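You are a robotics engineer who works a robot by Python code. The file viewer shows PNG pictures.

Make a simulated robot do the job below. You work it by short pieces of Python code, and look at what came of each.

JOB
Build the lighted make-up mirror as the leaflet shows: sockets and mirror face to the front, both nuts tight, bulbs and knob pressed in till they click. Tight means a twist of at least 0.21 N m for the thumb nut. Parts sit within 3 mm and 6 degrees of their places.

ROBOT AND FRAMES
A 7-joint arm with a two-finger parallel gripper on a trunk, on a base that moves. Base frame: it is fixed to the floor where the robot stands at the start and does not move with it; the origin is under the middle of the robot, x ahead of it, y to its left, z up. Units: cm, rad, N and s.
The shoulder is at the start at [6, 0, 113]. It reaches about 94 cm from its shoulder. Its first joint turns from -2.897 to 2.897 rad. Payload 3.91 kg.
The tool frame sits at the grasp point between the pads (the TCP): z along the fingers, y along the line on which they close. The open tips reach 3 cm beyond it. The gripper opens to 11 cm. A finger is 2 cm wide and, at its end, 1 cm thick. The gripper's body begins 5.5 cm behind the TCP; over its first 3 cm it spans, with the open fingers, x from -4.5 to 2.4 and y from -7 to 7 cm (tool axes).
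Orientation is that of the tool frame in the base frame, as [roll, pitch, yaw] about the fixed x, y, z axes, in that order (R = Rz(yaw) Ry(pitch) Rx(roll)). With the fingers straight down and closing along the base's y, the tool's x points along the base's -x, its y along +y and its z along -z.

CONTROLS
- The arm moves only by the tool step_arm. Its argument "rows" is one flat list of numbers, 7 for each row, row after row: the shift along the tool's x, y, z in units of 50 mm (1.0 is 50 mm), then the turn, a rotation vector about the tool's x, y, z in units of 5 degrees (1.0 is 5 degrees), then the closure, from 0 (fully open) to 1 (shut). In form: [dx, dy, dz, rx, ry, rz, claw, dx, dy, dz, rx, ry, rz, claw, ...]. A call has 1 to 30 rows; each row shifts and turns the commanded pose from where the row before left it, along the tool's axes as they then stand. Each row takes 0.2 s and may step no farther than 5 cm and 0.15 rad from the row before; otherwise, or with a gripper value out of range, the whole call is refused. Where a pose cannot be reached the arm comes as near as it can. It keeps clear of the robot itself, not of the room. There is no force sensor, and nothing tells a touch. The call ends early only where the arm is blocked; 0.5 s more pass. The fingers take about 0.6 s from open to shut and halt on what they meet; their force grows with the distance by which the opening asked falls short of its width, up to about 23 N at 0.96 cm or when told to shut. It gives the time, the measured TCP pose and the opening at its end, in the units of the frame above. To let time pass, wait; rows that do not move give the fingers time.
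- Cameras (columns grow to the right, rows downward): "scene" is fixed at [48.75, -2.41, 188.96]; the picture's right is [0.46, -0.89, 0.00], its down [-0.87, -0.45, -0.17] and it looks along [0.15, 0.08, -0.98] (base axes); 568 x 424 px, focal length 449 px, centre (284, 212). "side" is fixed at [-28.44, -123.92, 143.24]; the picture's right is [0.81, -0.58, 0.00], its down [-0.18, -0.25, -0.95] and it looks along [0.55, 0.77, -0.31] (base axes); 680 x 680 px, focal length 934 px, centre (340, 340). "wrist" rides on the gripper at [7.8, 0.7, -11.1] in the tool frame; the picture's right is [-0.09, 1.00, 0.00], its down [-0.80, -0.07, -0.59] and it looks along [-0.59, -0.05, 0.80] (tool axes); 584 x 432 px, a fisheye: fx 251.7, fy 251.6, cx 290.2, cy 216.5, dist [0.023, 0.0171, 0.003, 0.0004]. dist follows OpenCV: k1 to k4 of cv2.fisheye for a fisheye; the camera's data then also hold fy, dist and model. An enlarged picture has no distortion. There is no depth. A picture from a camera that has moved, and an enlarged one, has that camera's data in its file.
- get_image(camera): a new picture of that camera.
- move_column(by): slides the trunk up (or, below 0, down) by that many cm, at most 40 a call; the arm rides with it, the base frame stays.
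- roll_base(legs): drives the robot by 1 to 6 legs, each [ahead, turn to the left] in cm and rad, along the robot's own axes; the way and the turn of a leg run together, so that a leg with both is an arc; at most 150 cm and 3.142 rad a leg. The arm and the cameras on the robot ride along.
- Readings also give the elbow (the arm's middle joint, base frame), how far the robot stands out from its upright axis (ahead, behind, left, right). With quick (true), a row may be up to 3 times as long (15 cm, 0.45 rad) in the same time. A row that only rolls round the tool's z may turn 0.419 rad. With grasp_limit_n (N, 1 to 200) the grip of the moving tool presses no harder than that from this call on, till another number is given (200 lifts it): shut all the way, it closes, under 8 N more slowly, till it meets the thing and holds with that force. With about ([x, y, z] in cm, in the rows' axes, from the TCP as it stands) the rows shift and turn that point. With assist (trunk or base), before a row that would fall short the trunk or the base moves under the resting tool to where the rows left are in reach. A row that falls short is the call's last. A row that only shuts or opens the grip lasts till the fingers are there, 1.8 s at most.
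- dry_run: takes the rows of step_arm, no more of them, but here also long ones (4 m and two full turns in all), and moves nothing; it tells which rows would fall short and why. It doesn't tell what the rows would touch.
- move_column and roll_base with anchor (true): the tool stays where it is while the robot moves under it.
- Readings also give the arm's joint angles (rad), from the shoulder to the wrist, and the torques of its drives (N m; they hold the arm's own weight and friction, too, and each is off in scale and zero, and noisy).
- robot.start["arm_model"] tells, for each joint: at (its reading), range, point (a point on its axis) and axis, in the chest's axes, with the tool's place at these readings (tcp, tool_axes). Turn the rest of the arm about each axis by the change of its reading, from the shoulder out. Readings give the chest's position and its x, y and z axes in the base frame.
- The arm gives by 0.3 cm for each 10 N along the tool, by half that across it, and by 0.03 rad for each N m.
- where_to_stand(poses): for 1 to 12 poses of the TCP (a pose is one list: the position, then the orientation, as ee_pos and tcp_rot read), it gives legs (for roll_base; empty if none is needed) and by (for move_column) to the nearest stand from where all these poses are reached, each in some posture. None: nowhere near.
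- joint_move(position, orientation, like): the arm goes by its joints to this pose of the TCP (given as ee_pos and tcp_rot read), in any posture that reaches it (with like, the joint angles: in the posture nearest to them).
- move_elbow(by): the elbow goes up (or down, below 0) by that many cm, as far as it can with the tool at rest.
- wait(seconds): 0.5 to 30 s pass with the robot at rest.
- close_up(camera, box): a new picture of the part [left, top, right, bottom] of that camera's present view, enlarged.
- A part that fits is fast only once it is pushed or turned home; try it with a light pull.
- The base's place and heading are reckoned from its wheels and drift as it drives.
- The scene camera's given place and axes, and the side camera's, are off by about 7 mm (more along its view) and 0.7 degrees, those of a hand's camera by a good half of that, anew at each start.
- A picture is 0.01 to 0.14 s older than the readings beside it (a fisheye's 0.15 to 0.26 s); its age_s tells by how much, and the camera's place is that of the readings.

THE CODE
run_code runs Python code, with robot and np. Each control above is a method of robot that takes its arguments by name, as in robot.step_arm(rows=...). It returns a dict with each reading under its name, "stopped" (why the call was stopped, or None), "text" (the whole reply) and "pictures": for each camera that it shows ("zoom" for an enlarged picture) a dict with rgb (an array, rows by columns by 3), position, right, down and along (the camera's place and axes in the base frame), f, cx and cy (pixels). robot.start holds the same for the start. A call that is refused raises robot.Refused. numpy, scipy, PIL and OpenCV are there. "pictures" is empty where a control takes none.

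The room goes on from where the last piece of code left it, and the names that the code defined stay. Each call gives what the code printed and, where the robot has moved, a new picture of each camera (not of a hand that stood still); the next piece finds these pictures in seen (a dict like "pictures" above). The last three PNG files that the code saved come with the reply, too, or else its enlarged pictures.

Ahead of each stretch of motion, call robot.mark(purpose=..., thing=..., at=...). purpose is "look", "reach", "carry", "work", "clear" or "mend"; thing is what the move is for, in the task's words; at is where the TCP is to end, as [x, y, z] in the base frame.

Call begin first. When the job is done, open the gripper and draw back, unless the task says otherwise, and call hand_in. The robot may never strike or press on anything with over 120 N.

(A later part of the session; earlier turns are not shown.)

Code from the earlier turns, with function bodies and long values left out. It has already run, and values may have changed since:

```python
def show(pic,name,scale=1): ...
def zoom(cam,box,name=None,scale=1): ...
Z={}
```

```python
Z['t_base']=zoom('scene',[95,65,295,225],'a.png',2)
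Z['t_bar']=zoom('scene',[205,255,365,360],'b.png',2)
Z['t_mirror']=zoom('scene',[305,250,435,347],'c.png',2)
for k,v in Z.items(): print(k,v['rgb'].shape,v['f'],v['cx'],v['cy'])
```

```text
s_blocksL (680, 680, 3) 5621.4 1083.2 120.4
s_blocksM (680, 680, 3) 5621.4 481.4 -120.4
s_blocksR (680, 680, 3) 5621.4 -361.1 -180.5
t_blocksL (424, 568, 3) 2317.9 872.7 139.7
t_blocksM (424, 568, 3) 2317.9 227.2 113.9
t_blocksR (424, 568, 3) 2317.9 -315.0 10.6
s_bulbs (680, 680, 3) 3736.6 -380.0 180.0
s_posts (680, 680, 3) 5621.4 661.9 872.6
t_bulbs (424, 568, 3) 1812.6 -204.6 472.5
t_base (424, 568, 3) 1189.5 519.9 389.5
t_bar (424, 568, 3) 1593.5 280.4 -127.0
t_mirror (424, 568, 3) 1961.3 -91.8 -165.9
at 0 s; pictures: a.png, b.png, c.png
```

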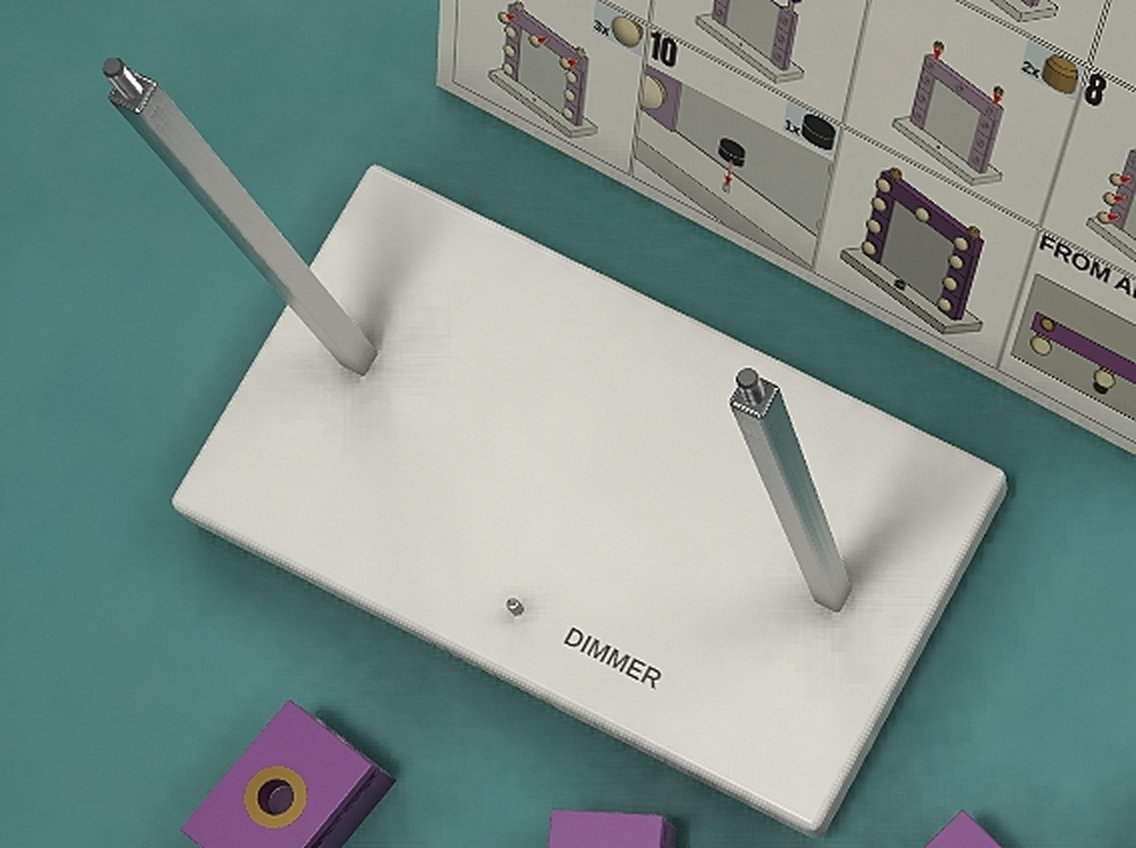

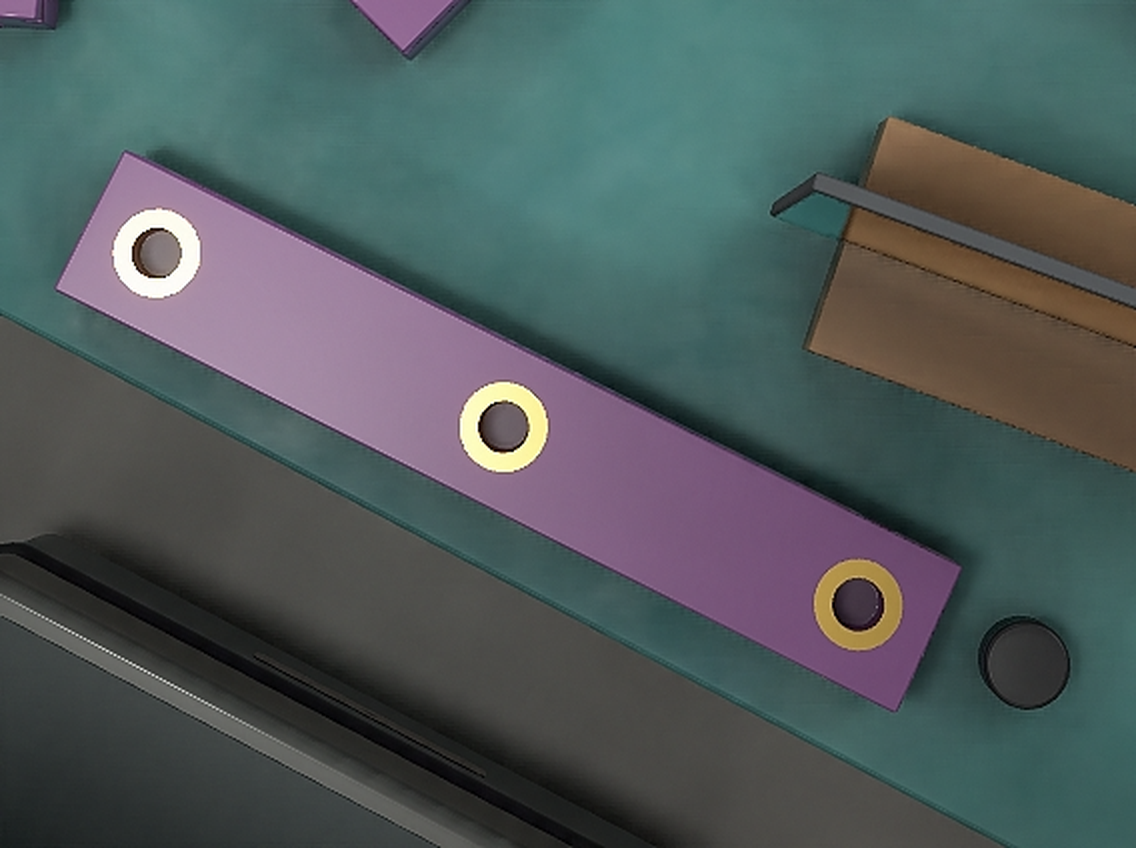

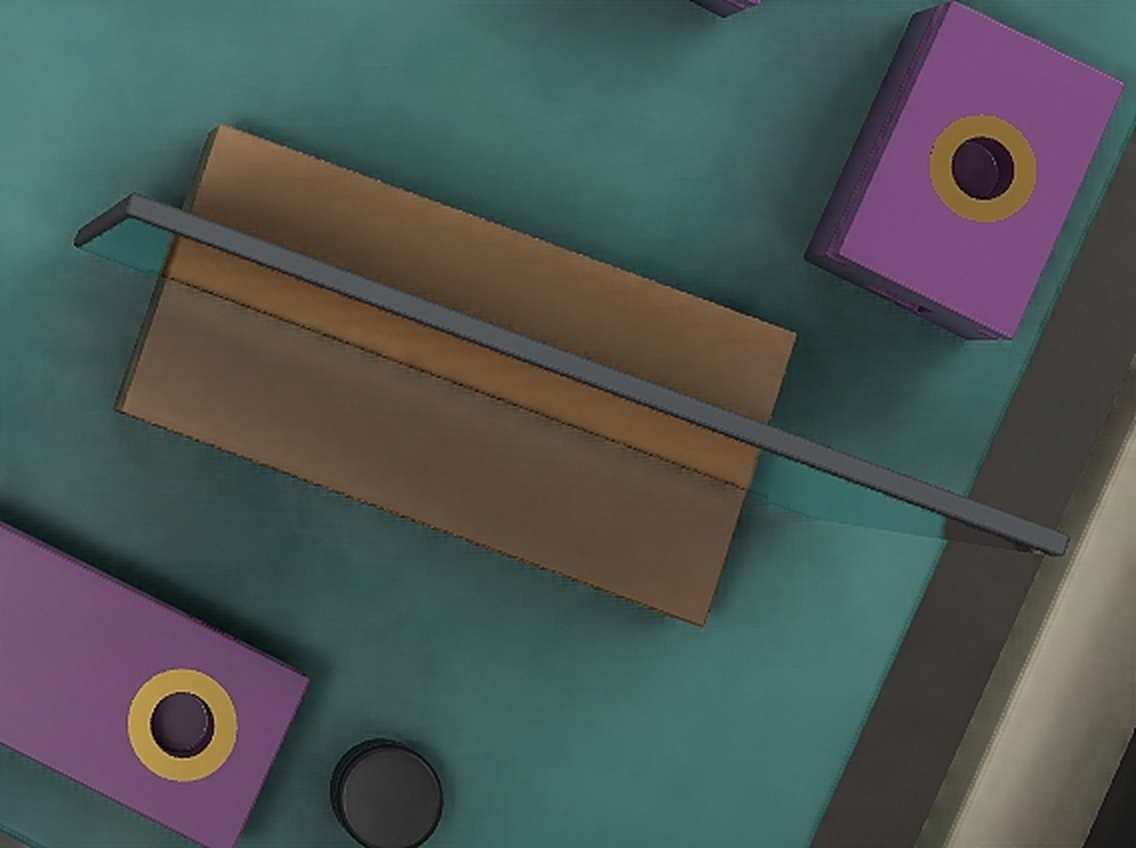

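```python
Z['s_base']=zoom('side',[195,265,355,425],'a.png',1.5)
Z['s_mirror']=zoom('side',[290,285,490,485],'b.png',1.5)
W0=robot.get_image(camera='wrist')['pictures']['wrist']; show(W0,'c.png',2)
```

```text
at 0 s; pictures: a.png, b.png, c.png
```

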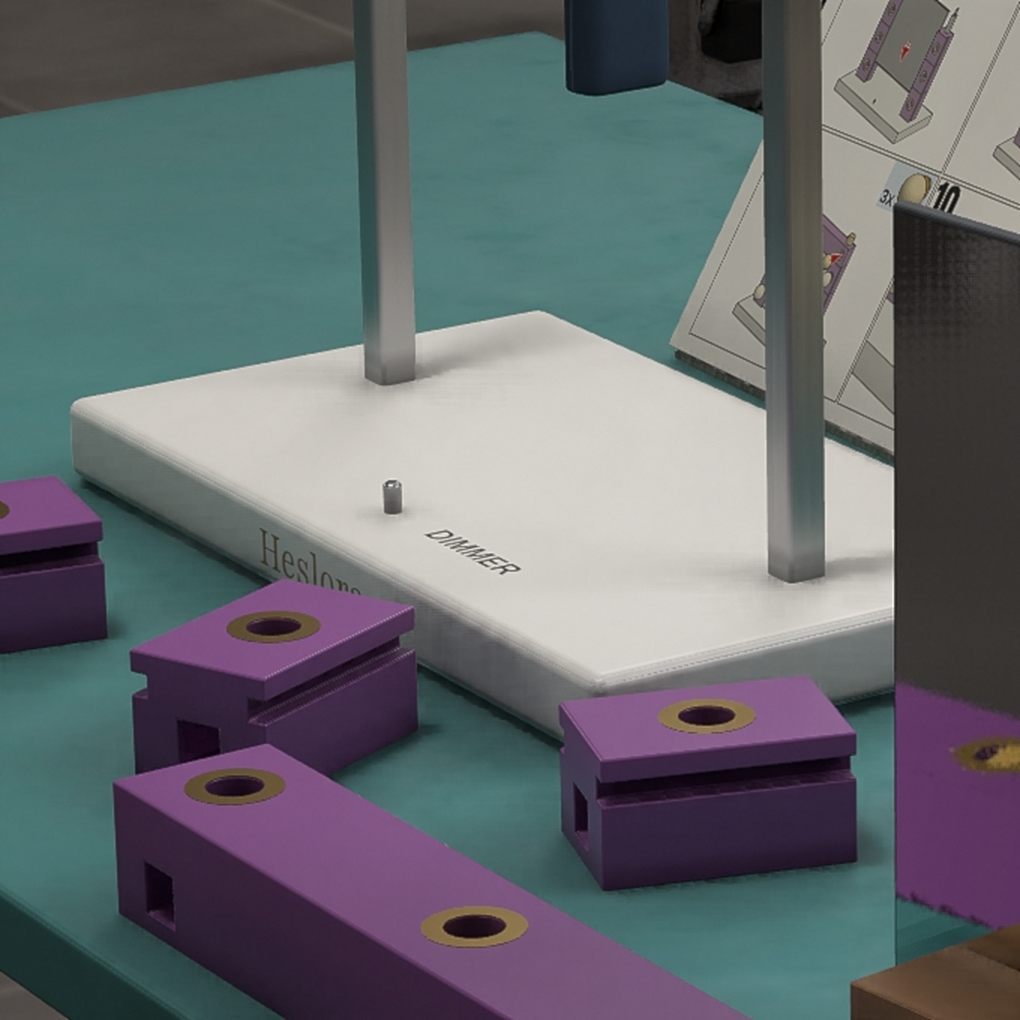

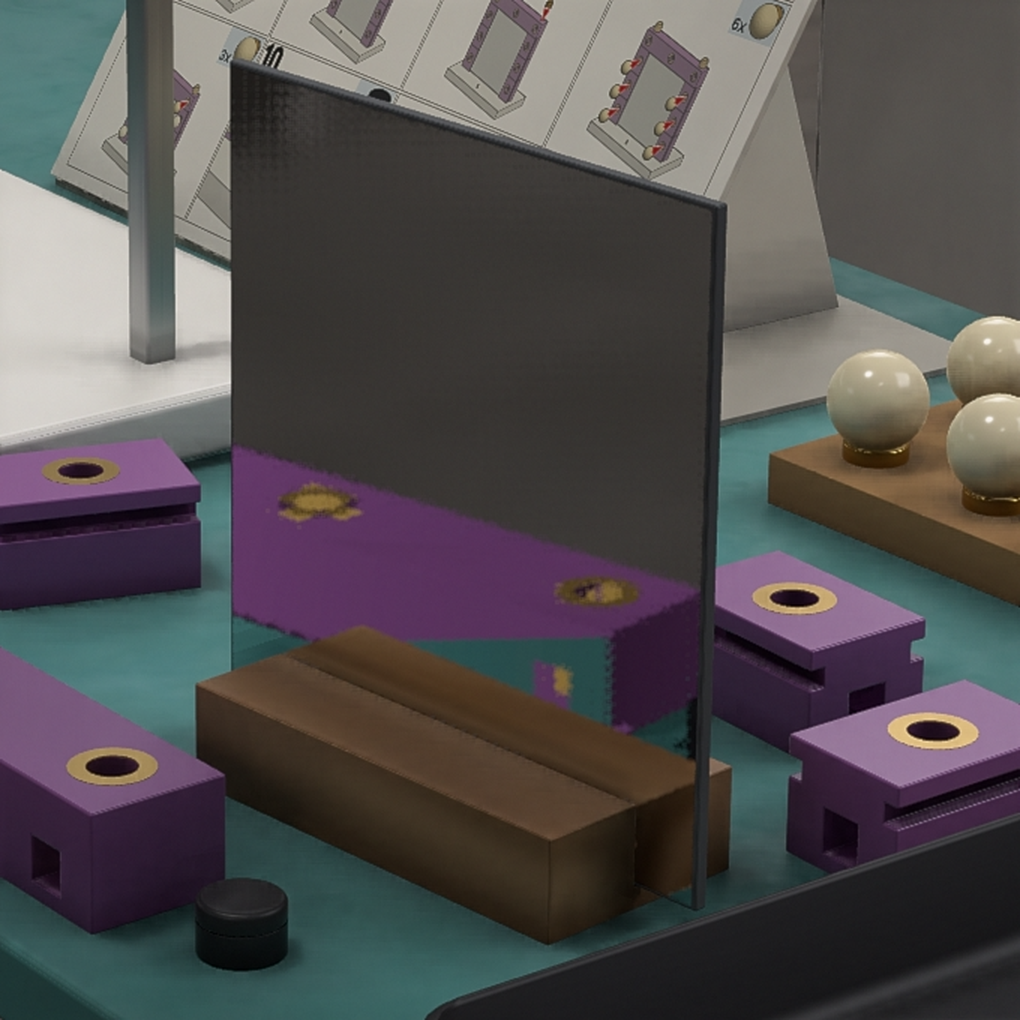

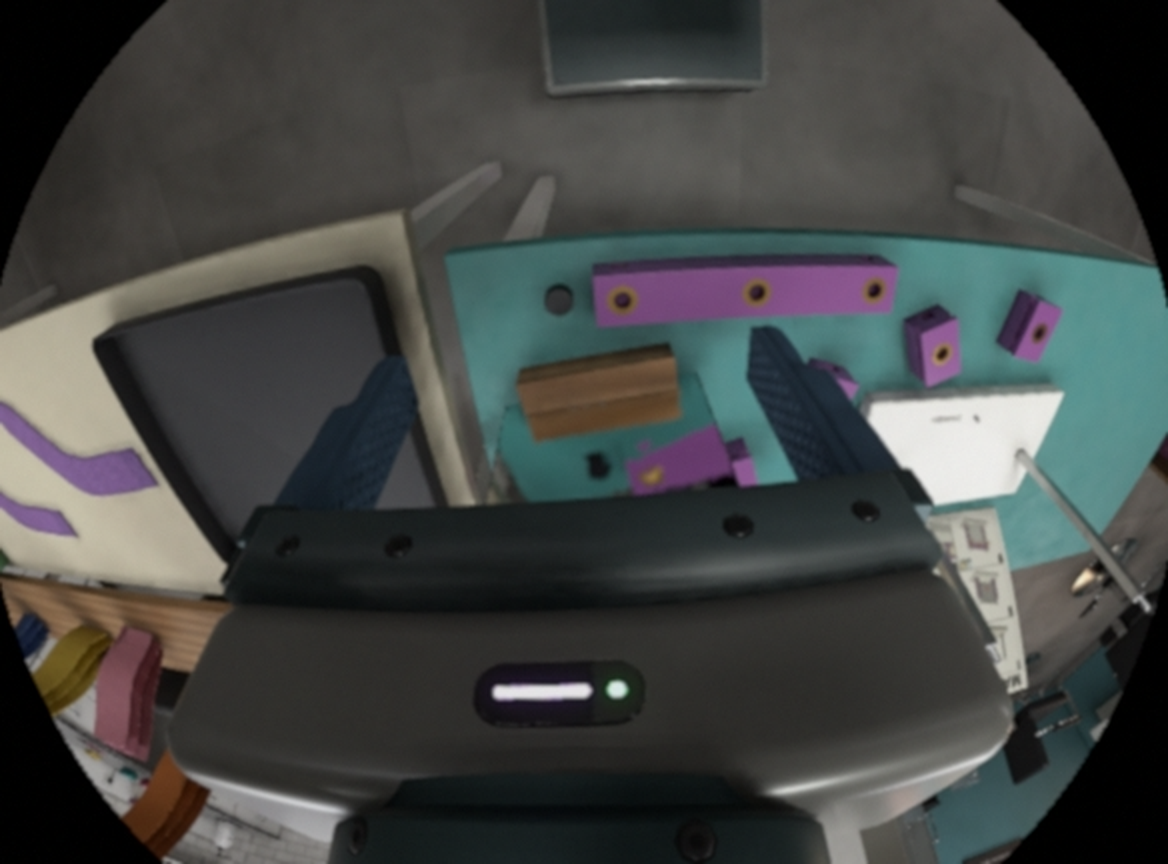

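```python
from scipy.spatial.transform import Rotation as Rot
from scipy.optimize import least_squares
np.set_printoptions(precision=3,suppress=True,linewidth=160)
def camR(p): 
    M=np.array([p['right'],p['down'],p['along']],float)
    u,s,vt=np.linalg.svd(M); return u@vt   # rows: cam axes in base
def nrm(p,uv,s=1):
    u,v=uv[0]/s,uv[1]/s
    if p.get('model')=='fisheye':
        x=(u-p['cx'])/p['f']; y=(v-p['cy'])/p['fy']; td=np.hypot(x,y); th=td; k=p['dist']
        for _ in range(20):
            f=th*(1+k[0]*th**2+k[1]*th**4+k[2]*th**6+k[3]*th**8)-td
            df=1+3*k[0]*th**2+5*k[1]*th**4+7*k[2]*th**6+9*k[3]*th**8; th-=f/df
        d=np.array([x/td*np.sin(th),y/td*np.sin(th),np.cos(th)])
    else:
        d=np.array([(u-p['cx'])/p['f'],(v-p['cy'])/p['f'],1.]); d/=np.linalg.norm(d)
    return d
def ray0(p,uv,s=1): return np.array(p['position'],float), camR(p).T@nrm(p,uv,s)
def tri(rays):
    A=np.zeros((3,3));b=np.zeros(3)
    for o,d in rays:
        M=np.eye(3)-np.outer(d,d);A+=M;b+=M@o
    X=np.linalg.solve(A,b)
    return X,[float(np.linalg.norm(np.cross(X-o,d))) for o,d in rays]
C={ # name: (scene pic, uv), (side pic, uv)
'b1':(('t_blocksL',(257,314)),('s_blocksL',(265.5,228.5))),
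'b2':(('t_blocksL',(887,506)),('s_blocksL',(703,391))),
'b3':(('t_blocksM',(264.5,478)),('s_blocksM',(414,156))),
'b5':(('t_blocksR',(378,245.5)),('s_blocksR',(414,291.5))),
'b6':(('t_blocksR',(748.5,612)),('s_blocksR',(659,526.5))),
'barL':(('t_bar',(156.5,253)),('s_blocksL',(648,617))),
'barM':(('t_bar',(504,426.5)),('s_blocksM',(85,454))),
'barR':(('t_bar',(858,604.5)),('s_blocksM',(469.5,679.5))),
'postR':(('t_base',(747.5,378)),('s_posts',(800,133))),
'pin':(('t_base',(513,604)),('s_blocksL',(871,187))),
'bulb00':(('t_bulbs',(210.5,483)),('s_bulbs',(163.5,411.5))),
'bulb01':(('t_bulbs',(404.5,567)),('s_bulbs',(306,465.5))),
'bulb02':(('t_bulbs',(599.5,652)),('s_bulbs',(456.5,523))),
'bulb10':(('t_bulbs',(292.5,302)),('s_bulbs',(303.5,371))),
'bulb11':(('t_bulbs',(485,385)),('s_bulbs',(446.5,424))),
'bulb12':(('t_bulbs',(678.5,468)),('s_bulbs',(598,479))),
'bulb20':(('t_bulbs',(372.5,124)),('s_bulbs',(437.5,334))),
'bulb21':(('t_bulbs',(563.5,205.5)),('s_bulbs',(581.5,384))),
'bulb22':(('t_bulbs',(756,287)),('s_bulbs',(733.5,437.5))),
'nut1':(('t_bulbs',(956,720)),('s_bulbs',(806,673))),
'nut2':(('t_bulbs',(945,502)),('s_bulbs',(870,597))),
'knob':(('t_bar',(1028,665)),('s_blocksM',(699,912))),
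'mirL':(('t_mirror',(131,204)),('s_mirror',(237,62))),
'mirR':(('t_mirror',(1067,547)),('s_mirror',(721,205))),
}
for k,(a,b) in C.items():
    X,e=tri([ray0(Z[a[0]],a[1],2),ray0(Z[b[0]],b[1],1.5)]); print(k,X,np.round(e,2))
```

```text
b1 [48.674 35.734 84.743] [0.05 0.05]
b2 [51.347 20.905 84.713] [0.07 0.07]
b3 [57.73   7.306 84.698] [0.21 0.21]
b5 [ 70.503 -16.283  84.761] [0.51 0.51]
b6 [ 66.754 -27.024  84.85 ] [0.63 0.63]
barL [44.078 10.023 84.764] [0.15 0.15]
barM [44.283 -2.406 84.808] [0.29 0.29]
barR [ 44.465 -14.837  84.859] [0.41 0.41]
postR [ 68.382  18.935 112.067] [0.01 0.01]
pin [61.152 30.819 84.626] [0.01 0.01]
bulb00 [85.567 -3.705 84.841] [0.39 0.39]
bulb01 [85.802 -9.883 84.89 ] [0.47 0.47]
bulb02 [ 86.035 -16.047  84.922] [0.55 0.55]
bulb10 [91.792 -3.433 84.851] [0.39 0.39]
bulb11 [92.017 -9.615 84.866] [0.48 0.48]
bulb12 [ 92.264 -15.774  84.897] [0.54 0.54]
bulb20 [98.039 -3.14  84.789] [0.4 0.4]
bulb21 [98.258 -9.327 84.835] [0.47 0.47]
bulb22 [ 98.509 -15.496  84.848] [0.55 0.55]
nut1 [ 89.662 -26.569  82.906] [0.69 0.69]
nut2 [ 95.778 -23.574  82.86 ] [0.66 0.66]
knob [ 45.145 -20.753  82.668] [0.5 0.5]
mirL [ 54.56   -6.805 103.308] [0.26 0.26]
mirR [ 57.013 -27.476 103.541] [0.58 0.58]
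at 0 s; pictures: none, as the robot has not moved
```

```python
Z['s_hand']=zoom('side',[170,60,400,290],'a.png',1.5)
Z['s_robot']=zoom('side',[0,0,520,520],'b.png',1.5)
Z['w_f']=zoom('wrist',[110,130,480,300],'c.png',2)
for k in ['s_hand','w_f']: print({a:b for a,b in Z[k].items() if a!='rgb'},Z[k]['rgb'].shape)
S0=robot.start['pictures']
for uv in [(203,325),(308,378)]:
    o,d=ray0(S0['scene'],uv); print([ (o+d*(z-o[2])/d[2]).round(1) for z in (20,30,40)])
print(tri([ray0(S0['scene'],(308,378)),ray0(S0['side'],(138,415))]))
```

```text
{'position': array([ -28.44, -123.92,  143.24]), 'right': array([ 0.815, -0.58 ,  0.   ]), 'down': array([-0.181, -0.254, -0.95 ]), 'along': array([ 0.551,  0.774, -0.312]), 'f': 2761.8, 'cx': 502.6, 'cy': 827.8, 'age_s': 0.039} (680, 680, 3)
{'position': array([ 28.01, -15.7 , 126.59]), 'right': array([ 0.086,  0.996, -0.   ]), 'down': array([ 0.802, -0.069,  0.594]), 'along': array([ 0.591, -0.051, -0.805]), 'f': 316.8, 'cx': 281.1, 'cy': 294.5, 'age_s': 0.187} (584, 584, 3)
[array([24.1, 18.2, 20. ]), array([25.6, 17. , 30. ]), array([27.1, 15.8, 40. ])]
[array([ 25.4, -24.3,  20. ]), array([ 26.8, -23. ,  30. ]), array([ 28.1, -21.7,  40. ])]
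(array([ 27.122, -11.537,  91.365]), [8.81931304904457, 8.819313049044567])
at 0 s; pictures: a.png, b.png, c.png
```

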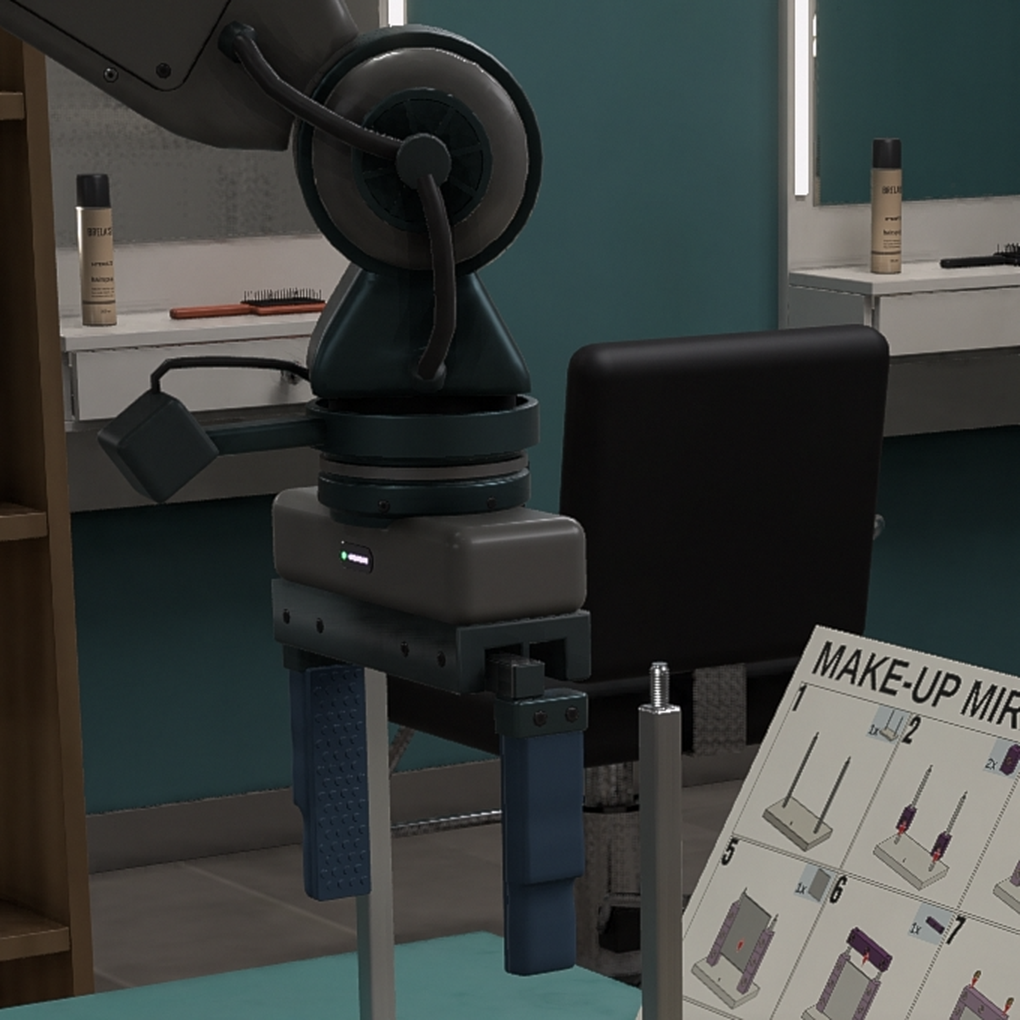

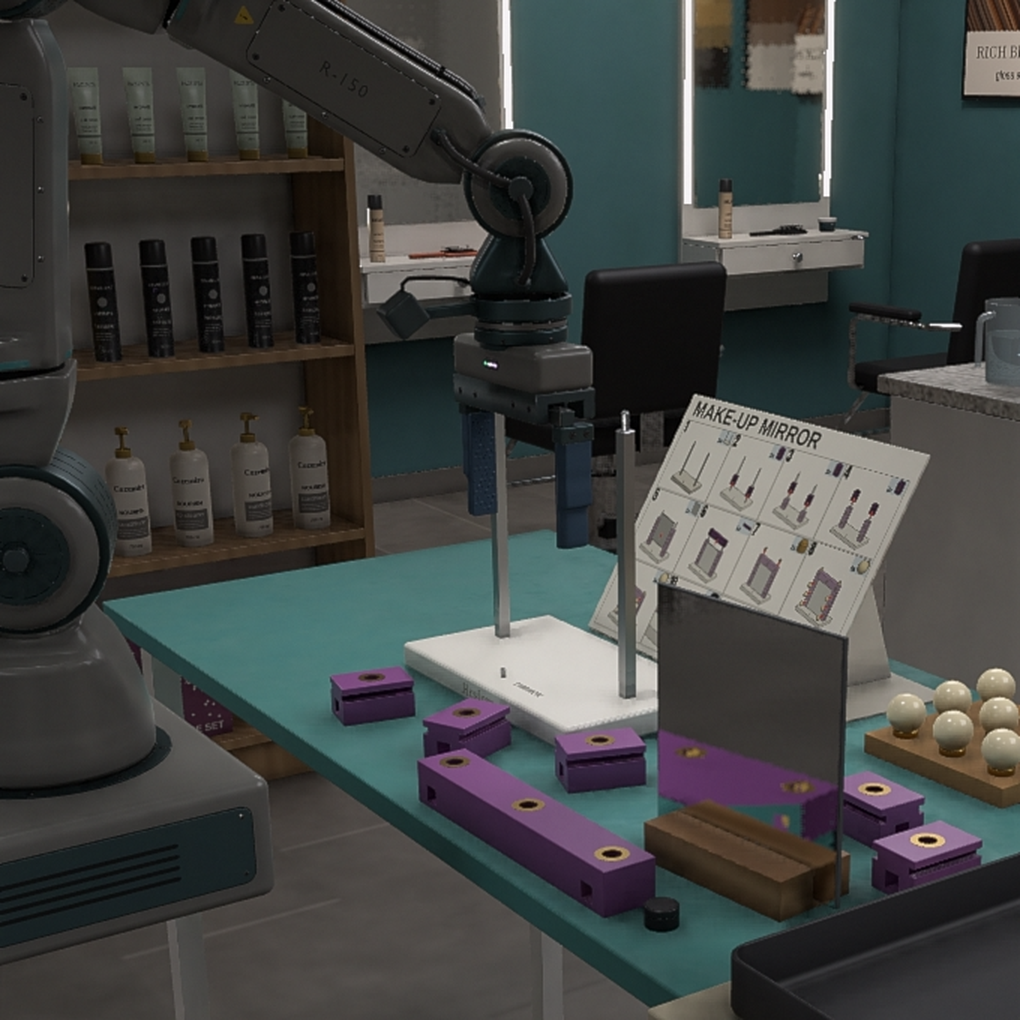

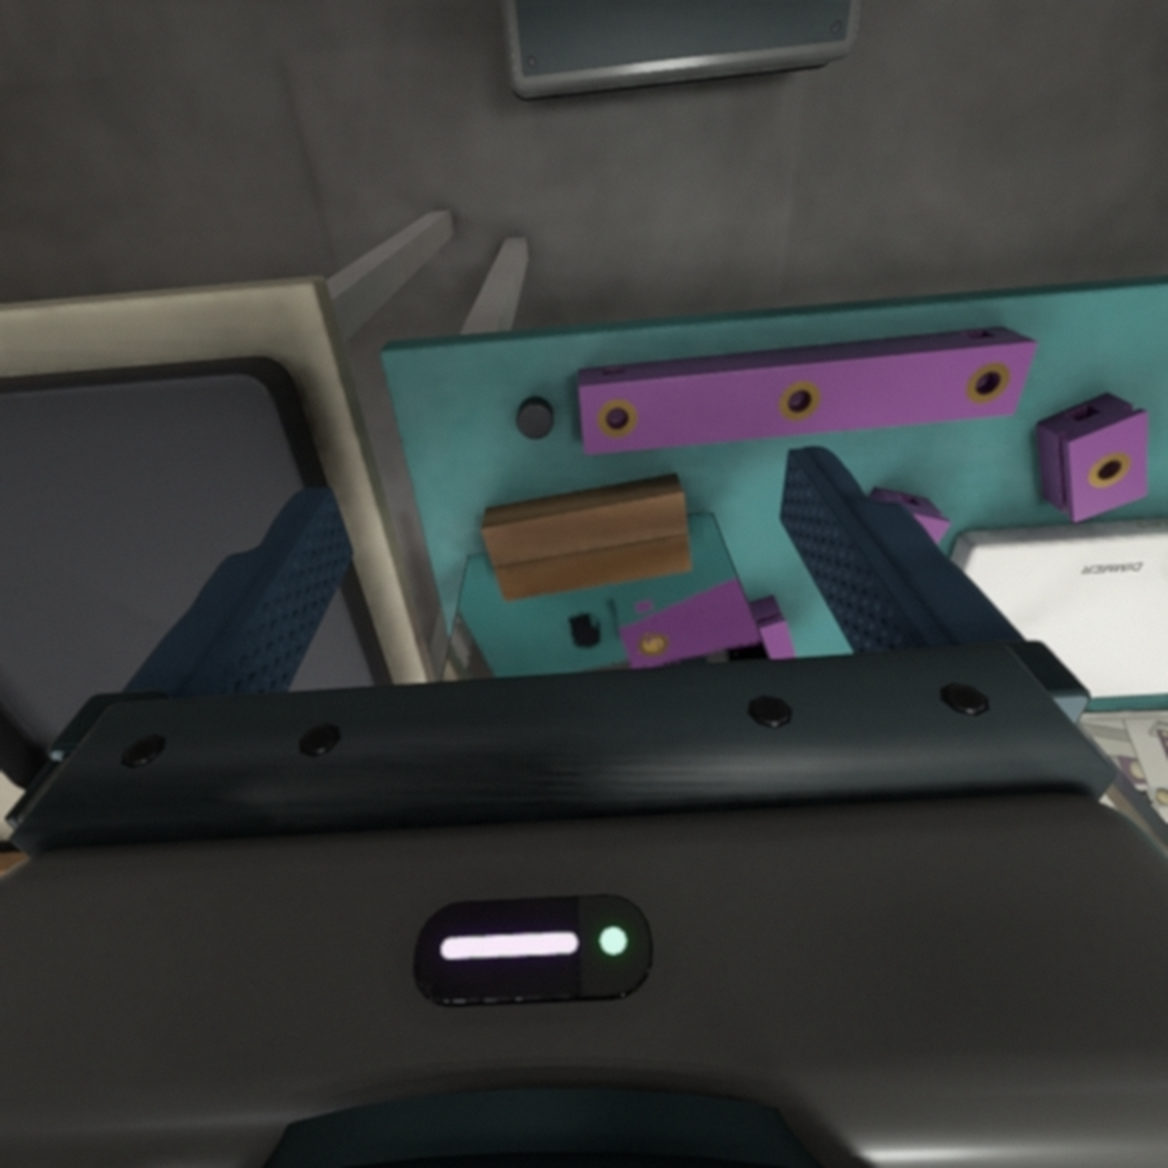

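```python
lib=r'''
import numpy as np, cv2
from PIL import Image, ImageDraw
from scipy.spatial.transform import Rotation as Rot
from scipy.optimize import least_squares
from scipy.ndimage import map_coordinates, gaussian_filter
def rv(v): return Rot.from_rotvec(v).as_matrix()
def Rz(a): return rv([0,0,a])
def Ry(a): return rv([0,a,0])
def Rx(a): return rv([a,0,0])
def eul(e): return Rot.from_euler('xyz',e).as_matrix()
def toeul(R): return Rot.from_matrix(R).as_euler('xyz')
def logR(R): return Rot.from_matrix(R).as_rotvec()
D2R=np.pi/180
CAL={'scene':np.zeros(6),'side':np.zeros(6),'wrist':np.zeros(6)}  # dp (cam axes), dr (cam axes)
def pose(p,cal=None):
    c=(cal or CAL)[p['cam']]; R=p['R0']
    return p['o0']+R.T@c[:3], rv(c[3:])@R
def proj(p,X,cal=None):
    o,R=pose(p,cal); Y=(np.asarray(X,float)-o)@R.T
    if p.get('model')=='fisheye':
        r=np.hypot(Y[...,0],Y[...,1]); th=np.arctan2(r,Y[...,2]); k=p['dist']
        td=th*(1+k[0]*th**2+k[1]*th**4+k[2]*th**6+k[3]*th**8)
        return np.stack([p['cx']+p['f']*td*Y[...,0]/r,p['cy']+p['fy']*td*Y[...,1]/r],-1)
    return np.stack([p['cx']+p['f']*Y[...,0]/Y[...,2],p['cy']+p['f']*Y[...,1]/Y[...,2]],-1)
def ray(p,uv,s=1,cal=None):
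    o,R=pose(p,cal); return o,R.T@nrm(p,uv,s)
def onplane(p,uv,s,axis,val):
    o,d=ray(p,uv,s); return o+d*(val-o[axis])/d[axis]
def tag(p,cam):
    p['cam']=cam; p['R0']=camR(p); p['o0']=np.array(p['position'],float); return p
def zoom(cam,box,name=None,scale=1):
    r=robot.close_up(camera=cam,box=[float(x) for x in box]); p=tag(r['pictures']['zoom'],cam)
    if name: show(p,name,scale)
    return p
def img(cam):
    return tag(robot.get_image(camera=cam)['pictures'][cam],cam)
FULL={}
def zoomat(cam,X,half=None,name=None,scale=1,full=None):
    f=full or FULL[cam]; uv=proj(f,X); H,W=f['rgb'].shape[:2]
    hw=half or W/12; hh=hw*H/W if cam=='scene' else hw
    u=np.clip(uv[0],hw,W-hw); v=np.clip(uv[1],hh,H-hh)
    return zoom(cam,[u-hw,v-hh,u+hw,v+hh],name,scale)
def draw(p,name,segs=(),pts=(),scale=1.5,crop=None,col=(0,255,0),gain=1,gamma=1,ret=False):
    a=np.asarray(p['rgb']).astype(float)
    a=np.clip(255*(a*gain/255)**gamma,0,255).astype(np.uint8)
    im=Image.fromarray(a); off=np.zeros(2)
    if crop is not None: im=im.crop(crop); off=np.array(crop[:2],float)
    im=im.resize((int(im.width*scale),int(im.height*scale)),Image.BICUBIC); d=ImageDraw.Draw(im)
    for s in segs:
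        s=np.asarray(s,float)
        if len(s)==2: s=s[0]+np.linspace(0,1,8)[:,None]*(s[1]-s[0])
        uv=(proj(p,s)-off)*scale-0.5; d.line([tuple(x) for x in uv],fill=col,width=1)
    for X in pts:
        u,v=(proj(p,X)-off)*scale-0.5; d.line([u-6,v,u+6,v],fill=(255,0,0)); d.line([u,v-6,u,v+6],fill=(255,0,0))
    if name: im.save(name)
    if ret: return im
def tile(ims,name,cols=2):
    w=max(i.width for i in ims);h=max(i.height for i in ims); rows=-(-len(ims)//cols)
    T=Image.new('RGB',(w*cols,h*rows))
    for k,i in enumerate(ims): T.paste(i,((k%cols)*w,(k//cols)*h))
    T.save(name)
def circ(c,n,r,N=48):
    n=np.asarray(n,float); n=n/np.linalg.norm(n); a=np.cross(n,[0,0,1] if abs(n[2])<.9 else [1,0,0]); a/=np.linalg.norm(a); b=np.cross(n,a)
    t=np.linspace(0,2*np.pi,N+1)[:,None]; return np.asarray(c)+r*(np.cos(t)*a+np.sin(t)*b)
def boxsegs(c,R,h):
    S=[]
    for i in range(3):
        j,k=(i+1)%3,(i+2)%3
        for a in(-1,1):
            for b in(-1,1):
                p=np.zeros(3);p[j]=a*h[j];p[k]=b*h[k];q=p.copy();p[i]=-h[i];q[i]=h[i]
                S.append([c+R@p,c+R@q])
    return S
'''
open('lib.py','w').write(lib); exec(lib)
for k,v in Z.items(): tag(v,{'s':'side','t':'scene','w':'wrist'}[k[0]])
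for c in('scene','side','wrist'): FULL[c]=tag(dict(S0[c]),c)
P={}
for k,(a,b) in C.items(): P[k]=tri([ray0(Z[a[0]],a[1],2),ray0(Z[b[0]],b[1],1.5)])[0]
ims=[]
for k in['barR','barM','barL','b2','b1','pin']:
    Z['w0_'+k]=p=zoomat('wrist',P[k],half=45); print(k,p['rgb'].shape,p['f'],p['cx'],p['cy'],p['along'])
    ims.append(draw(p,None,pts=[P[k]],scale=1,ret=True))
tile(ims[:4],'a.png'); tile(ims[4:],'b.png')
for z in(88,91,94): print(onplane(FULL['side'],(137,398),1,2,z), onplane(FULL['scene'],(127,383),1,2,z))
```

```text
barR (584, 584, 3) 1479.3 207.1 708.6 [ 0.591 -0.051 -0.805]
barM (584, 584, 3) 1325.5 -195.9 716.3 [ 0.591 -0.051 -0.805]
barL (584, 584, 3) 1029.4 -419.6 664.9 [ 0.591 -0.051 -0.805]
b2 (584, 584, 3) 909.1 -526.1 492.6 [ 0.591 -0.051 -0.805]
b1 (584, 584, 3) 629.3 -545.5 498.9 [ 0.591 -0.051 -0.805]
pin (584, 584, 3) 855.9 -583.8 322.9 [ 0.591 -0.051 -0.805]
[25.561  7.737 88.   ] [16.009 18.446 88.   ]
[22.628  0.587 91.   ] [16.982 17.827 91.   ]
[19.695 -6.563 94.   ] [17.955 17.207 94.   ]
at 0 s; pictures: a.png, b.png
```

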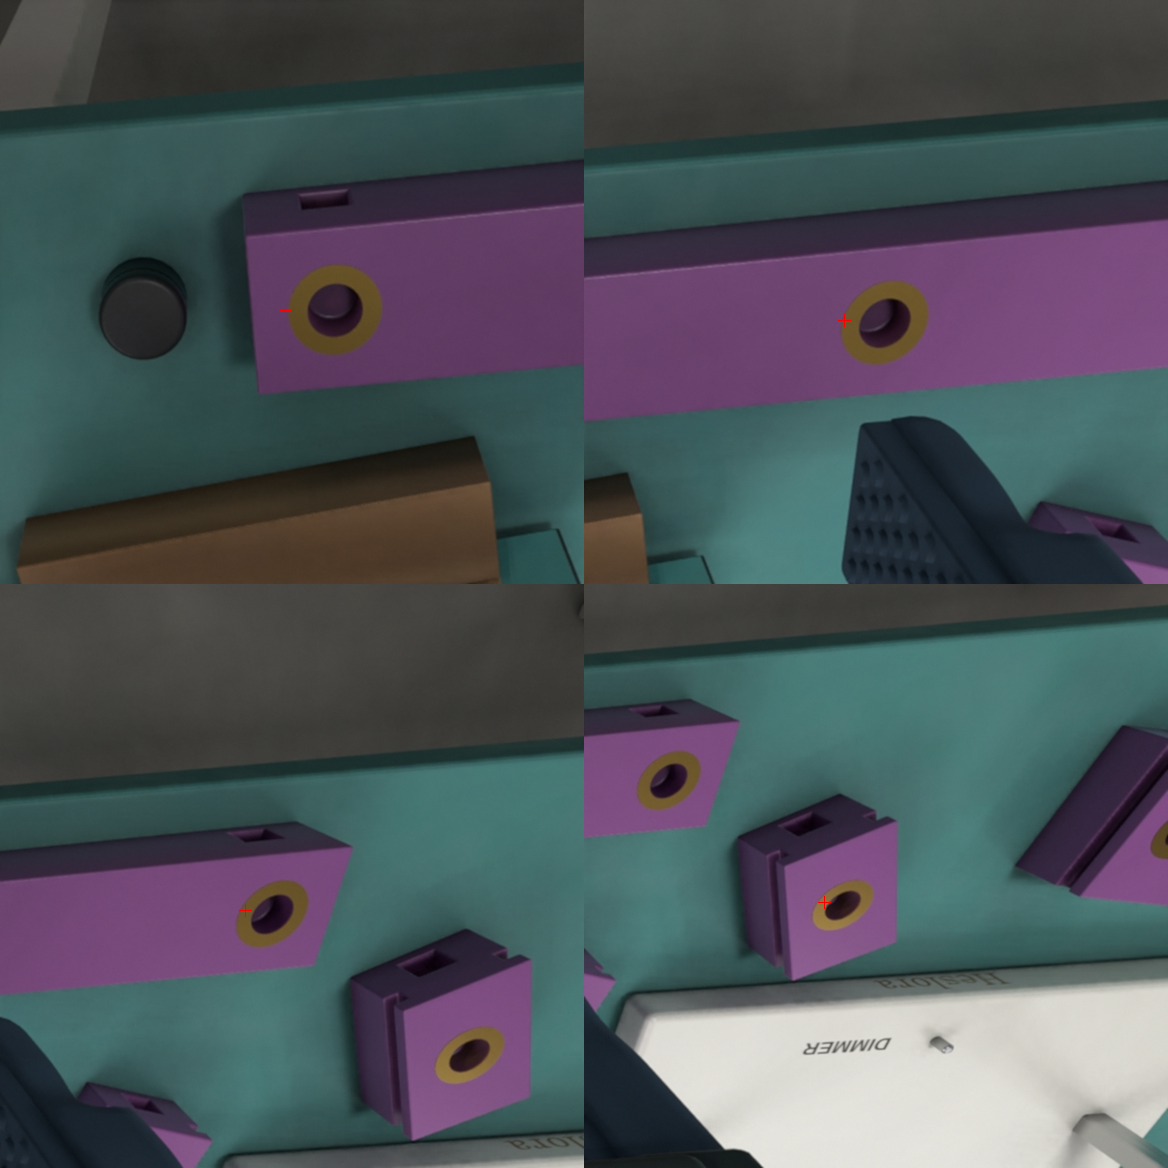

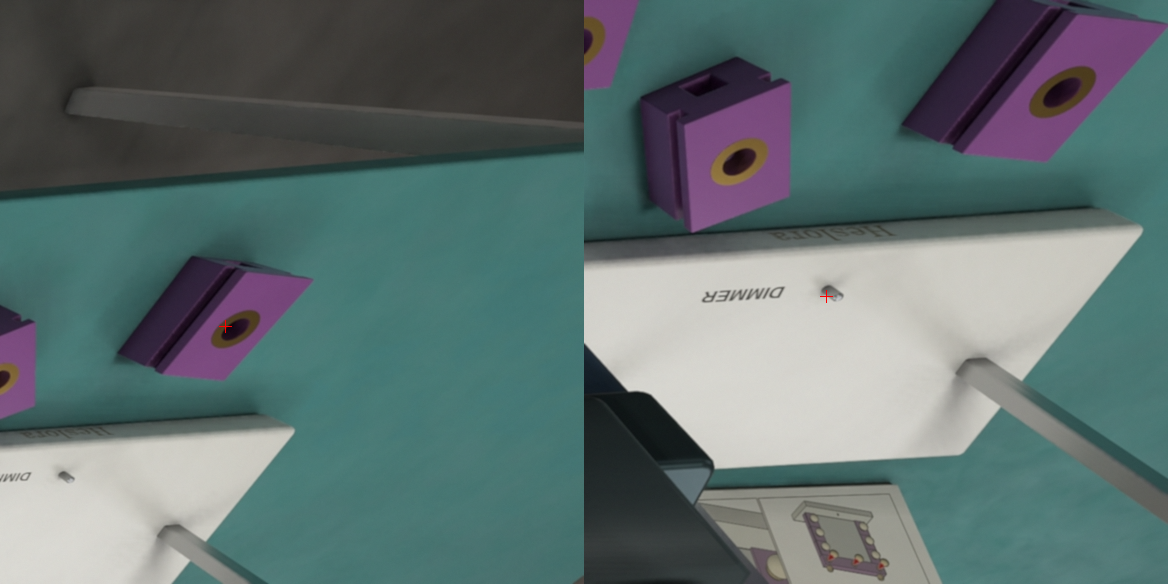

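```python
def tool(r): return np.array(r['ee_pos'],float), eul(r['tcp_rot'])
T0=tool(robot.start)
def w(T,x): return T[0]+np.asarray(x,float)@T[1].T
def fingersegs(T,op):
    S=[]
    for s in(-1,1):
        S+=boxsegs(w(T,[0,s*(op/2+.5),-0.75]),T[1],[1,.5,3.75])
    return S
ims=[]
for k,x in[('fp',[0,5.5,2]),('fm',[0,-5.5,2])]:
    Z['w0_'+k]=p=zoomat('wrist',w(T0,x),half=45)
    ims.append(draw(p,None,segs=fingersegs(T0,11),scale=1,gamma=.6,ret=True))
for k,x in[('bp',[2.2,3.8,-6.4]),('bm',[2.2,-3.8,-6.4])]:
    Z['w0_'+k]=p=zoomat('wrist',w(T0,x),half=60)
    ims.append(draw(p,None,scale=1,gamma=.6,ret=True))
tile(ims,'a.png')
draw(Z['s_posts'],'b.png',segs=fingersegs(T0,11),gamma=.6)
Z['w0_postL']=p=zoom('wrist',[530,260,584,330]); draw(p,'c.png',scale=1.5)
```

```text
at 0 s; pictures: a.png, b.png, c.png
```

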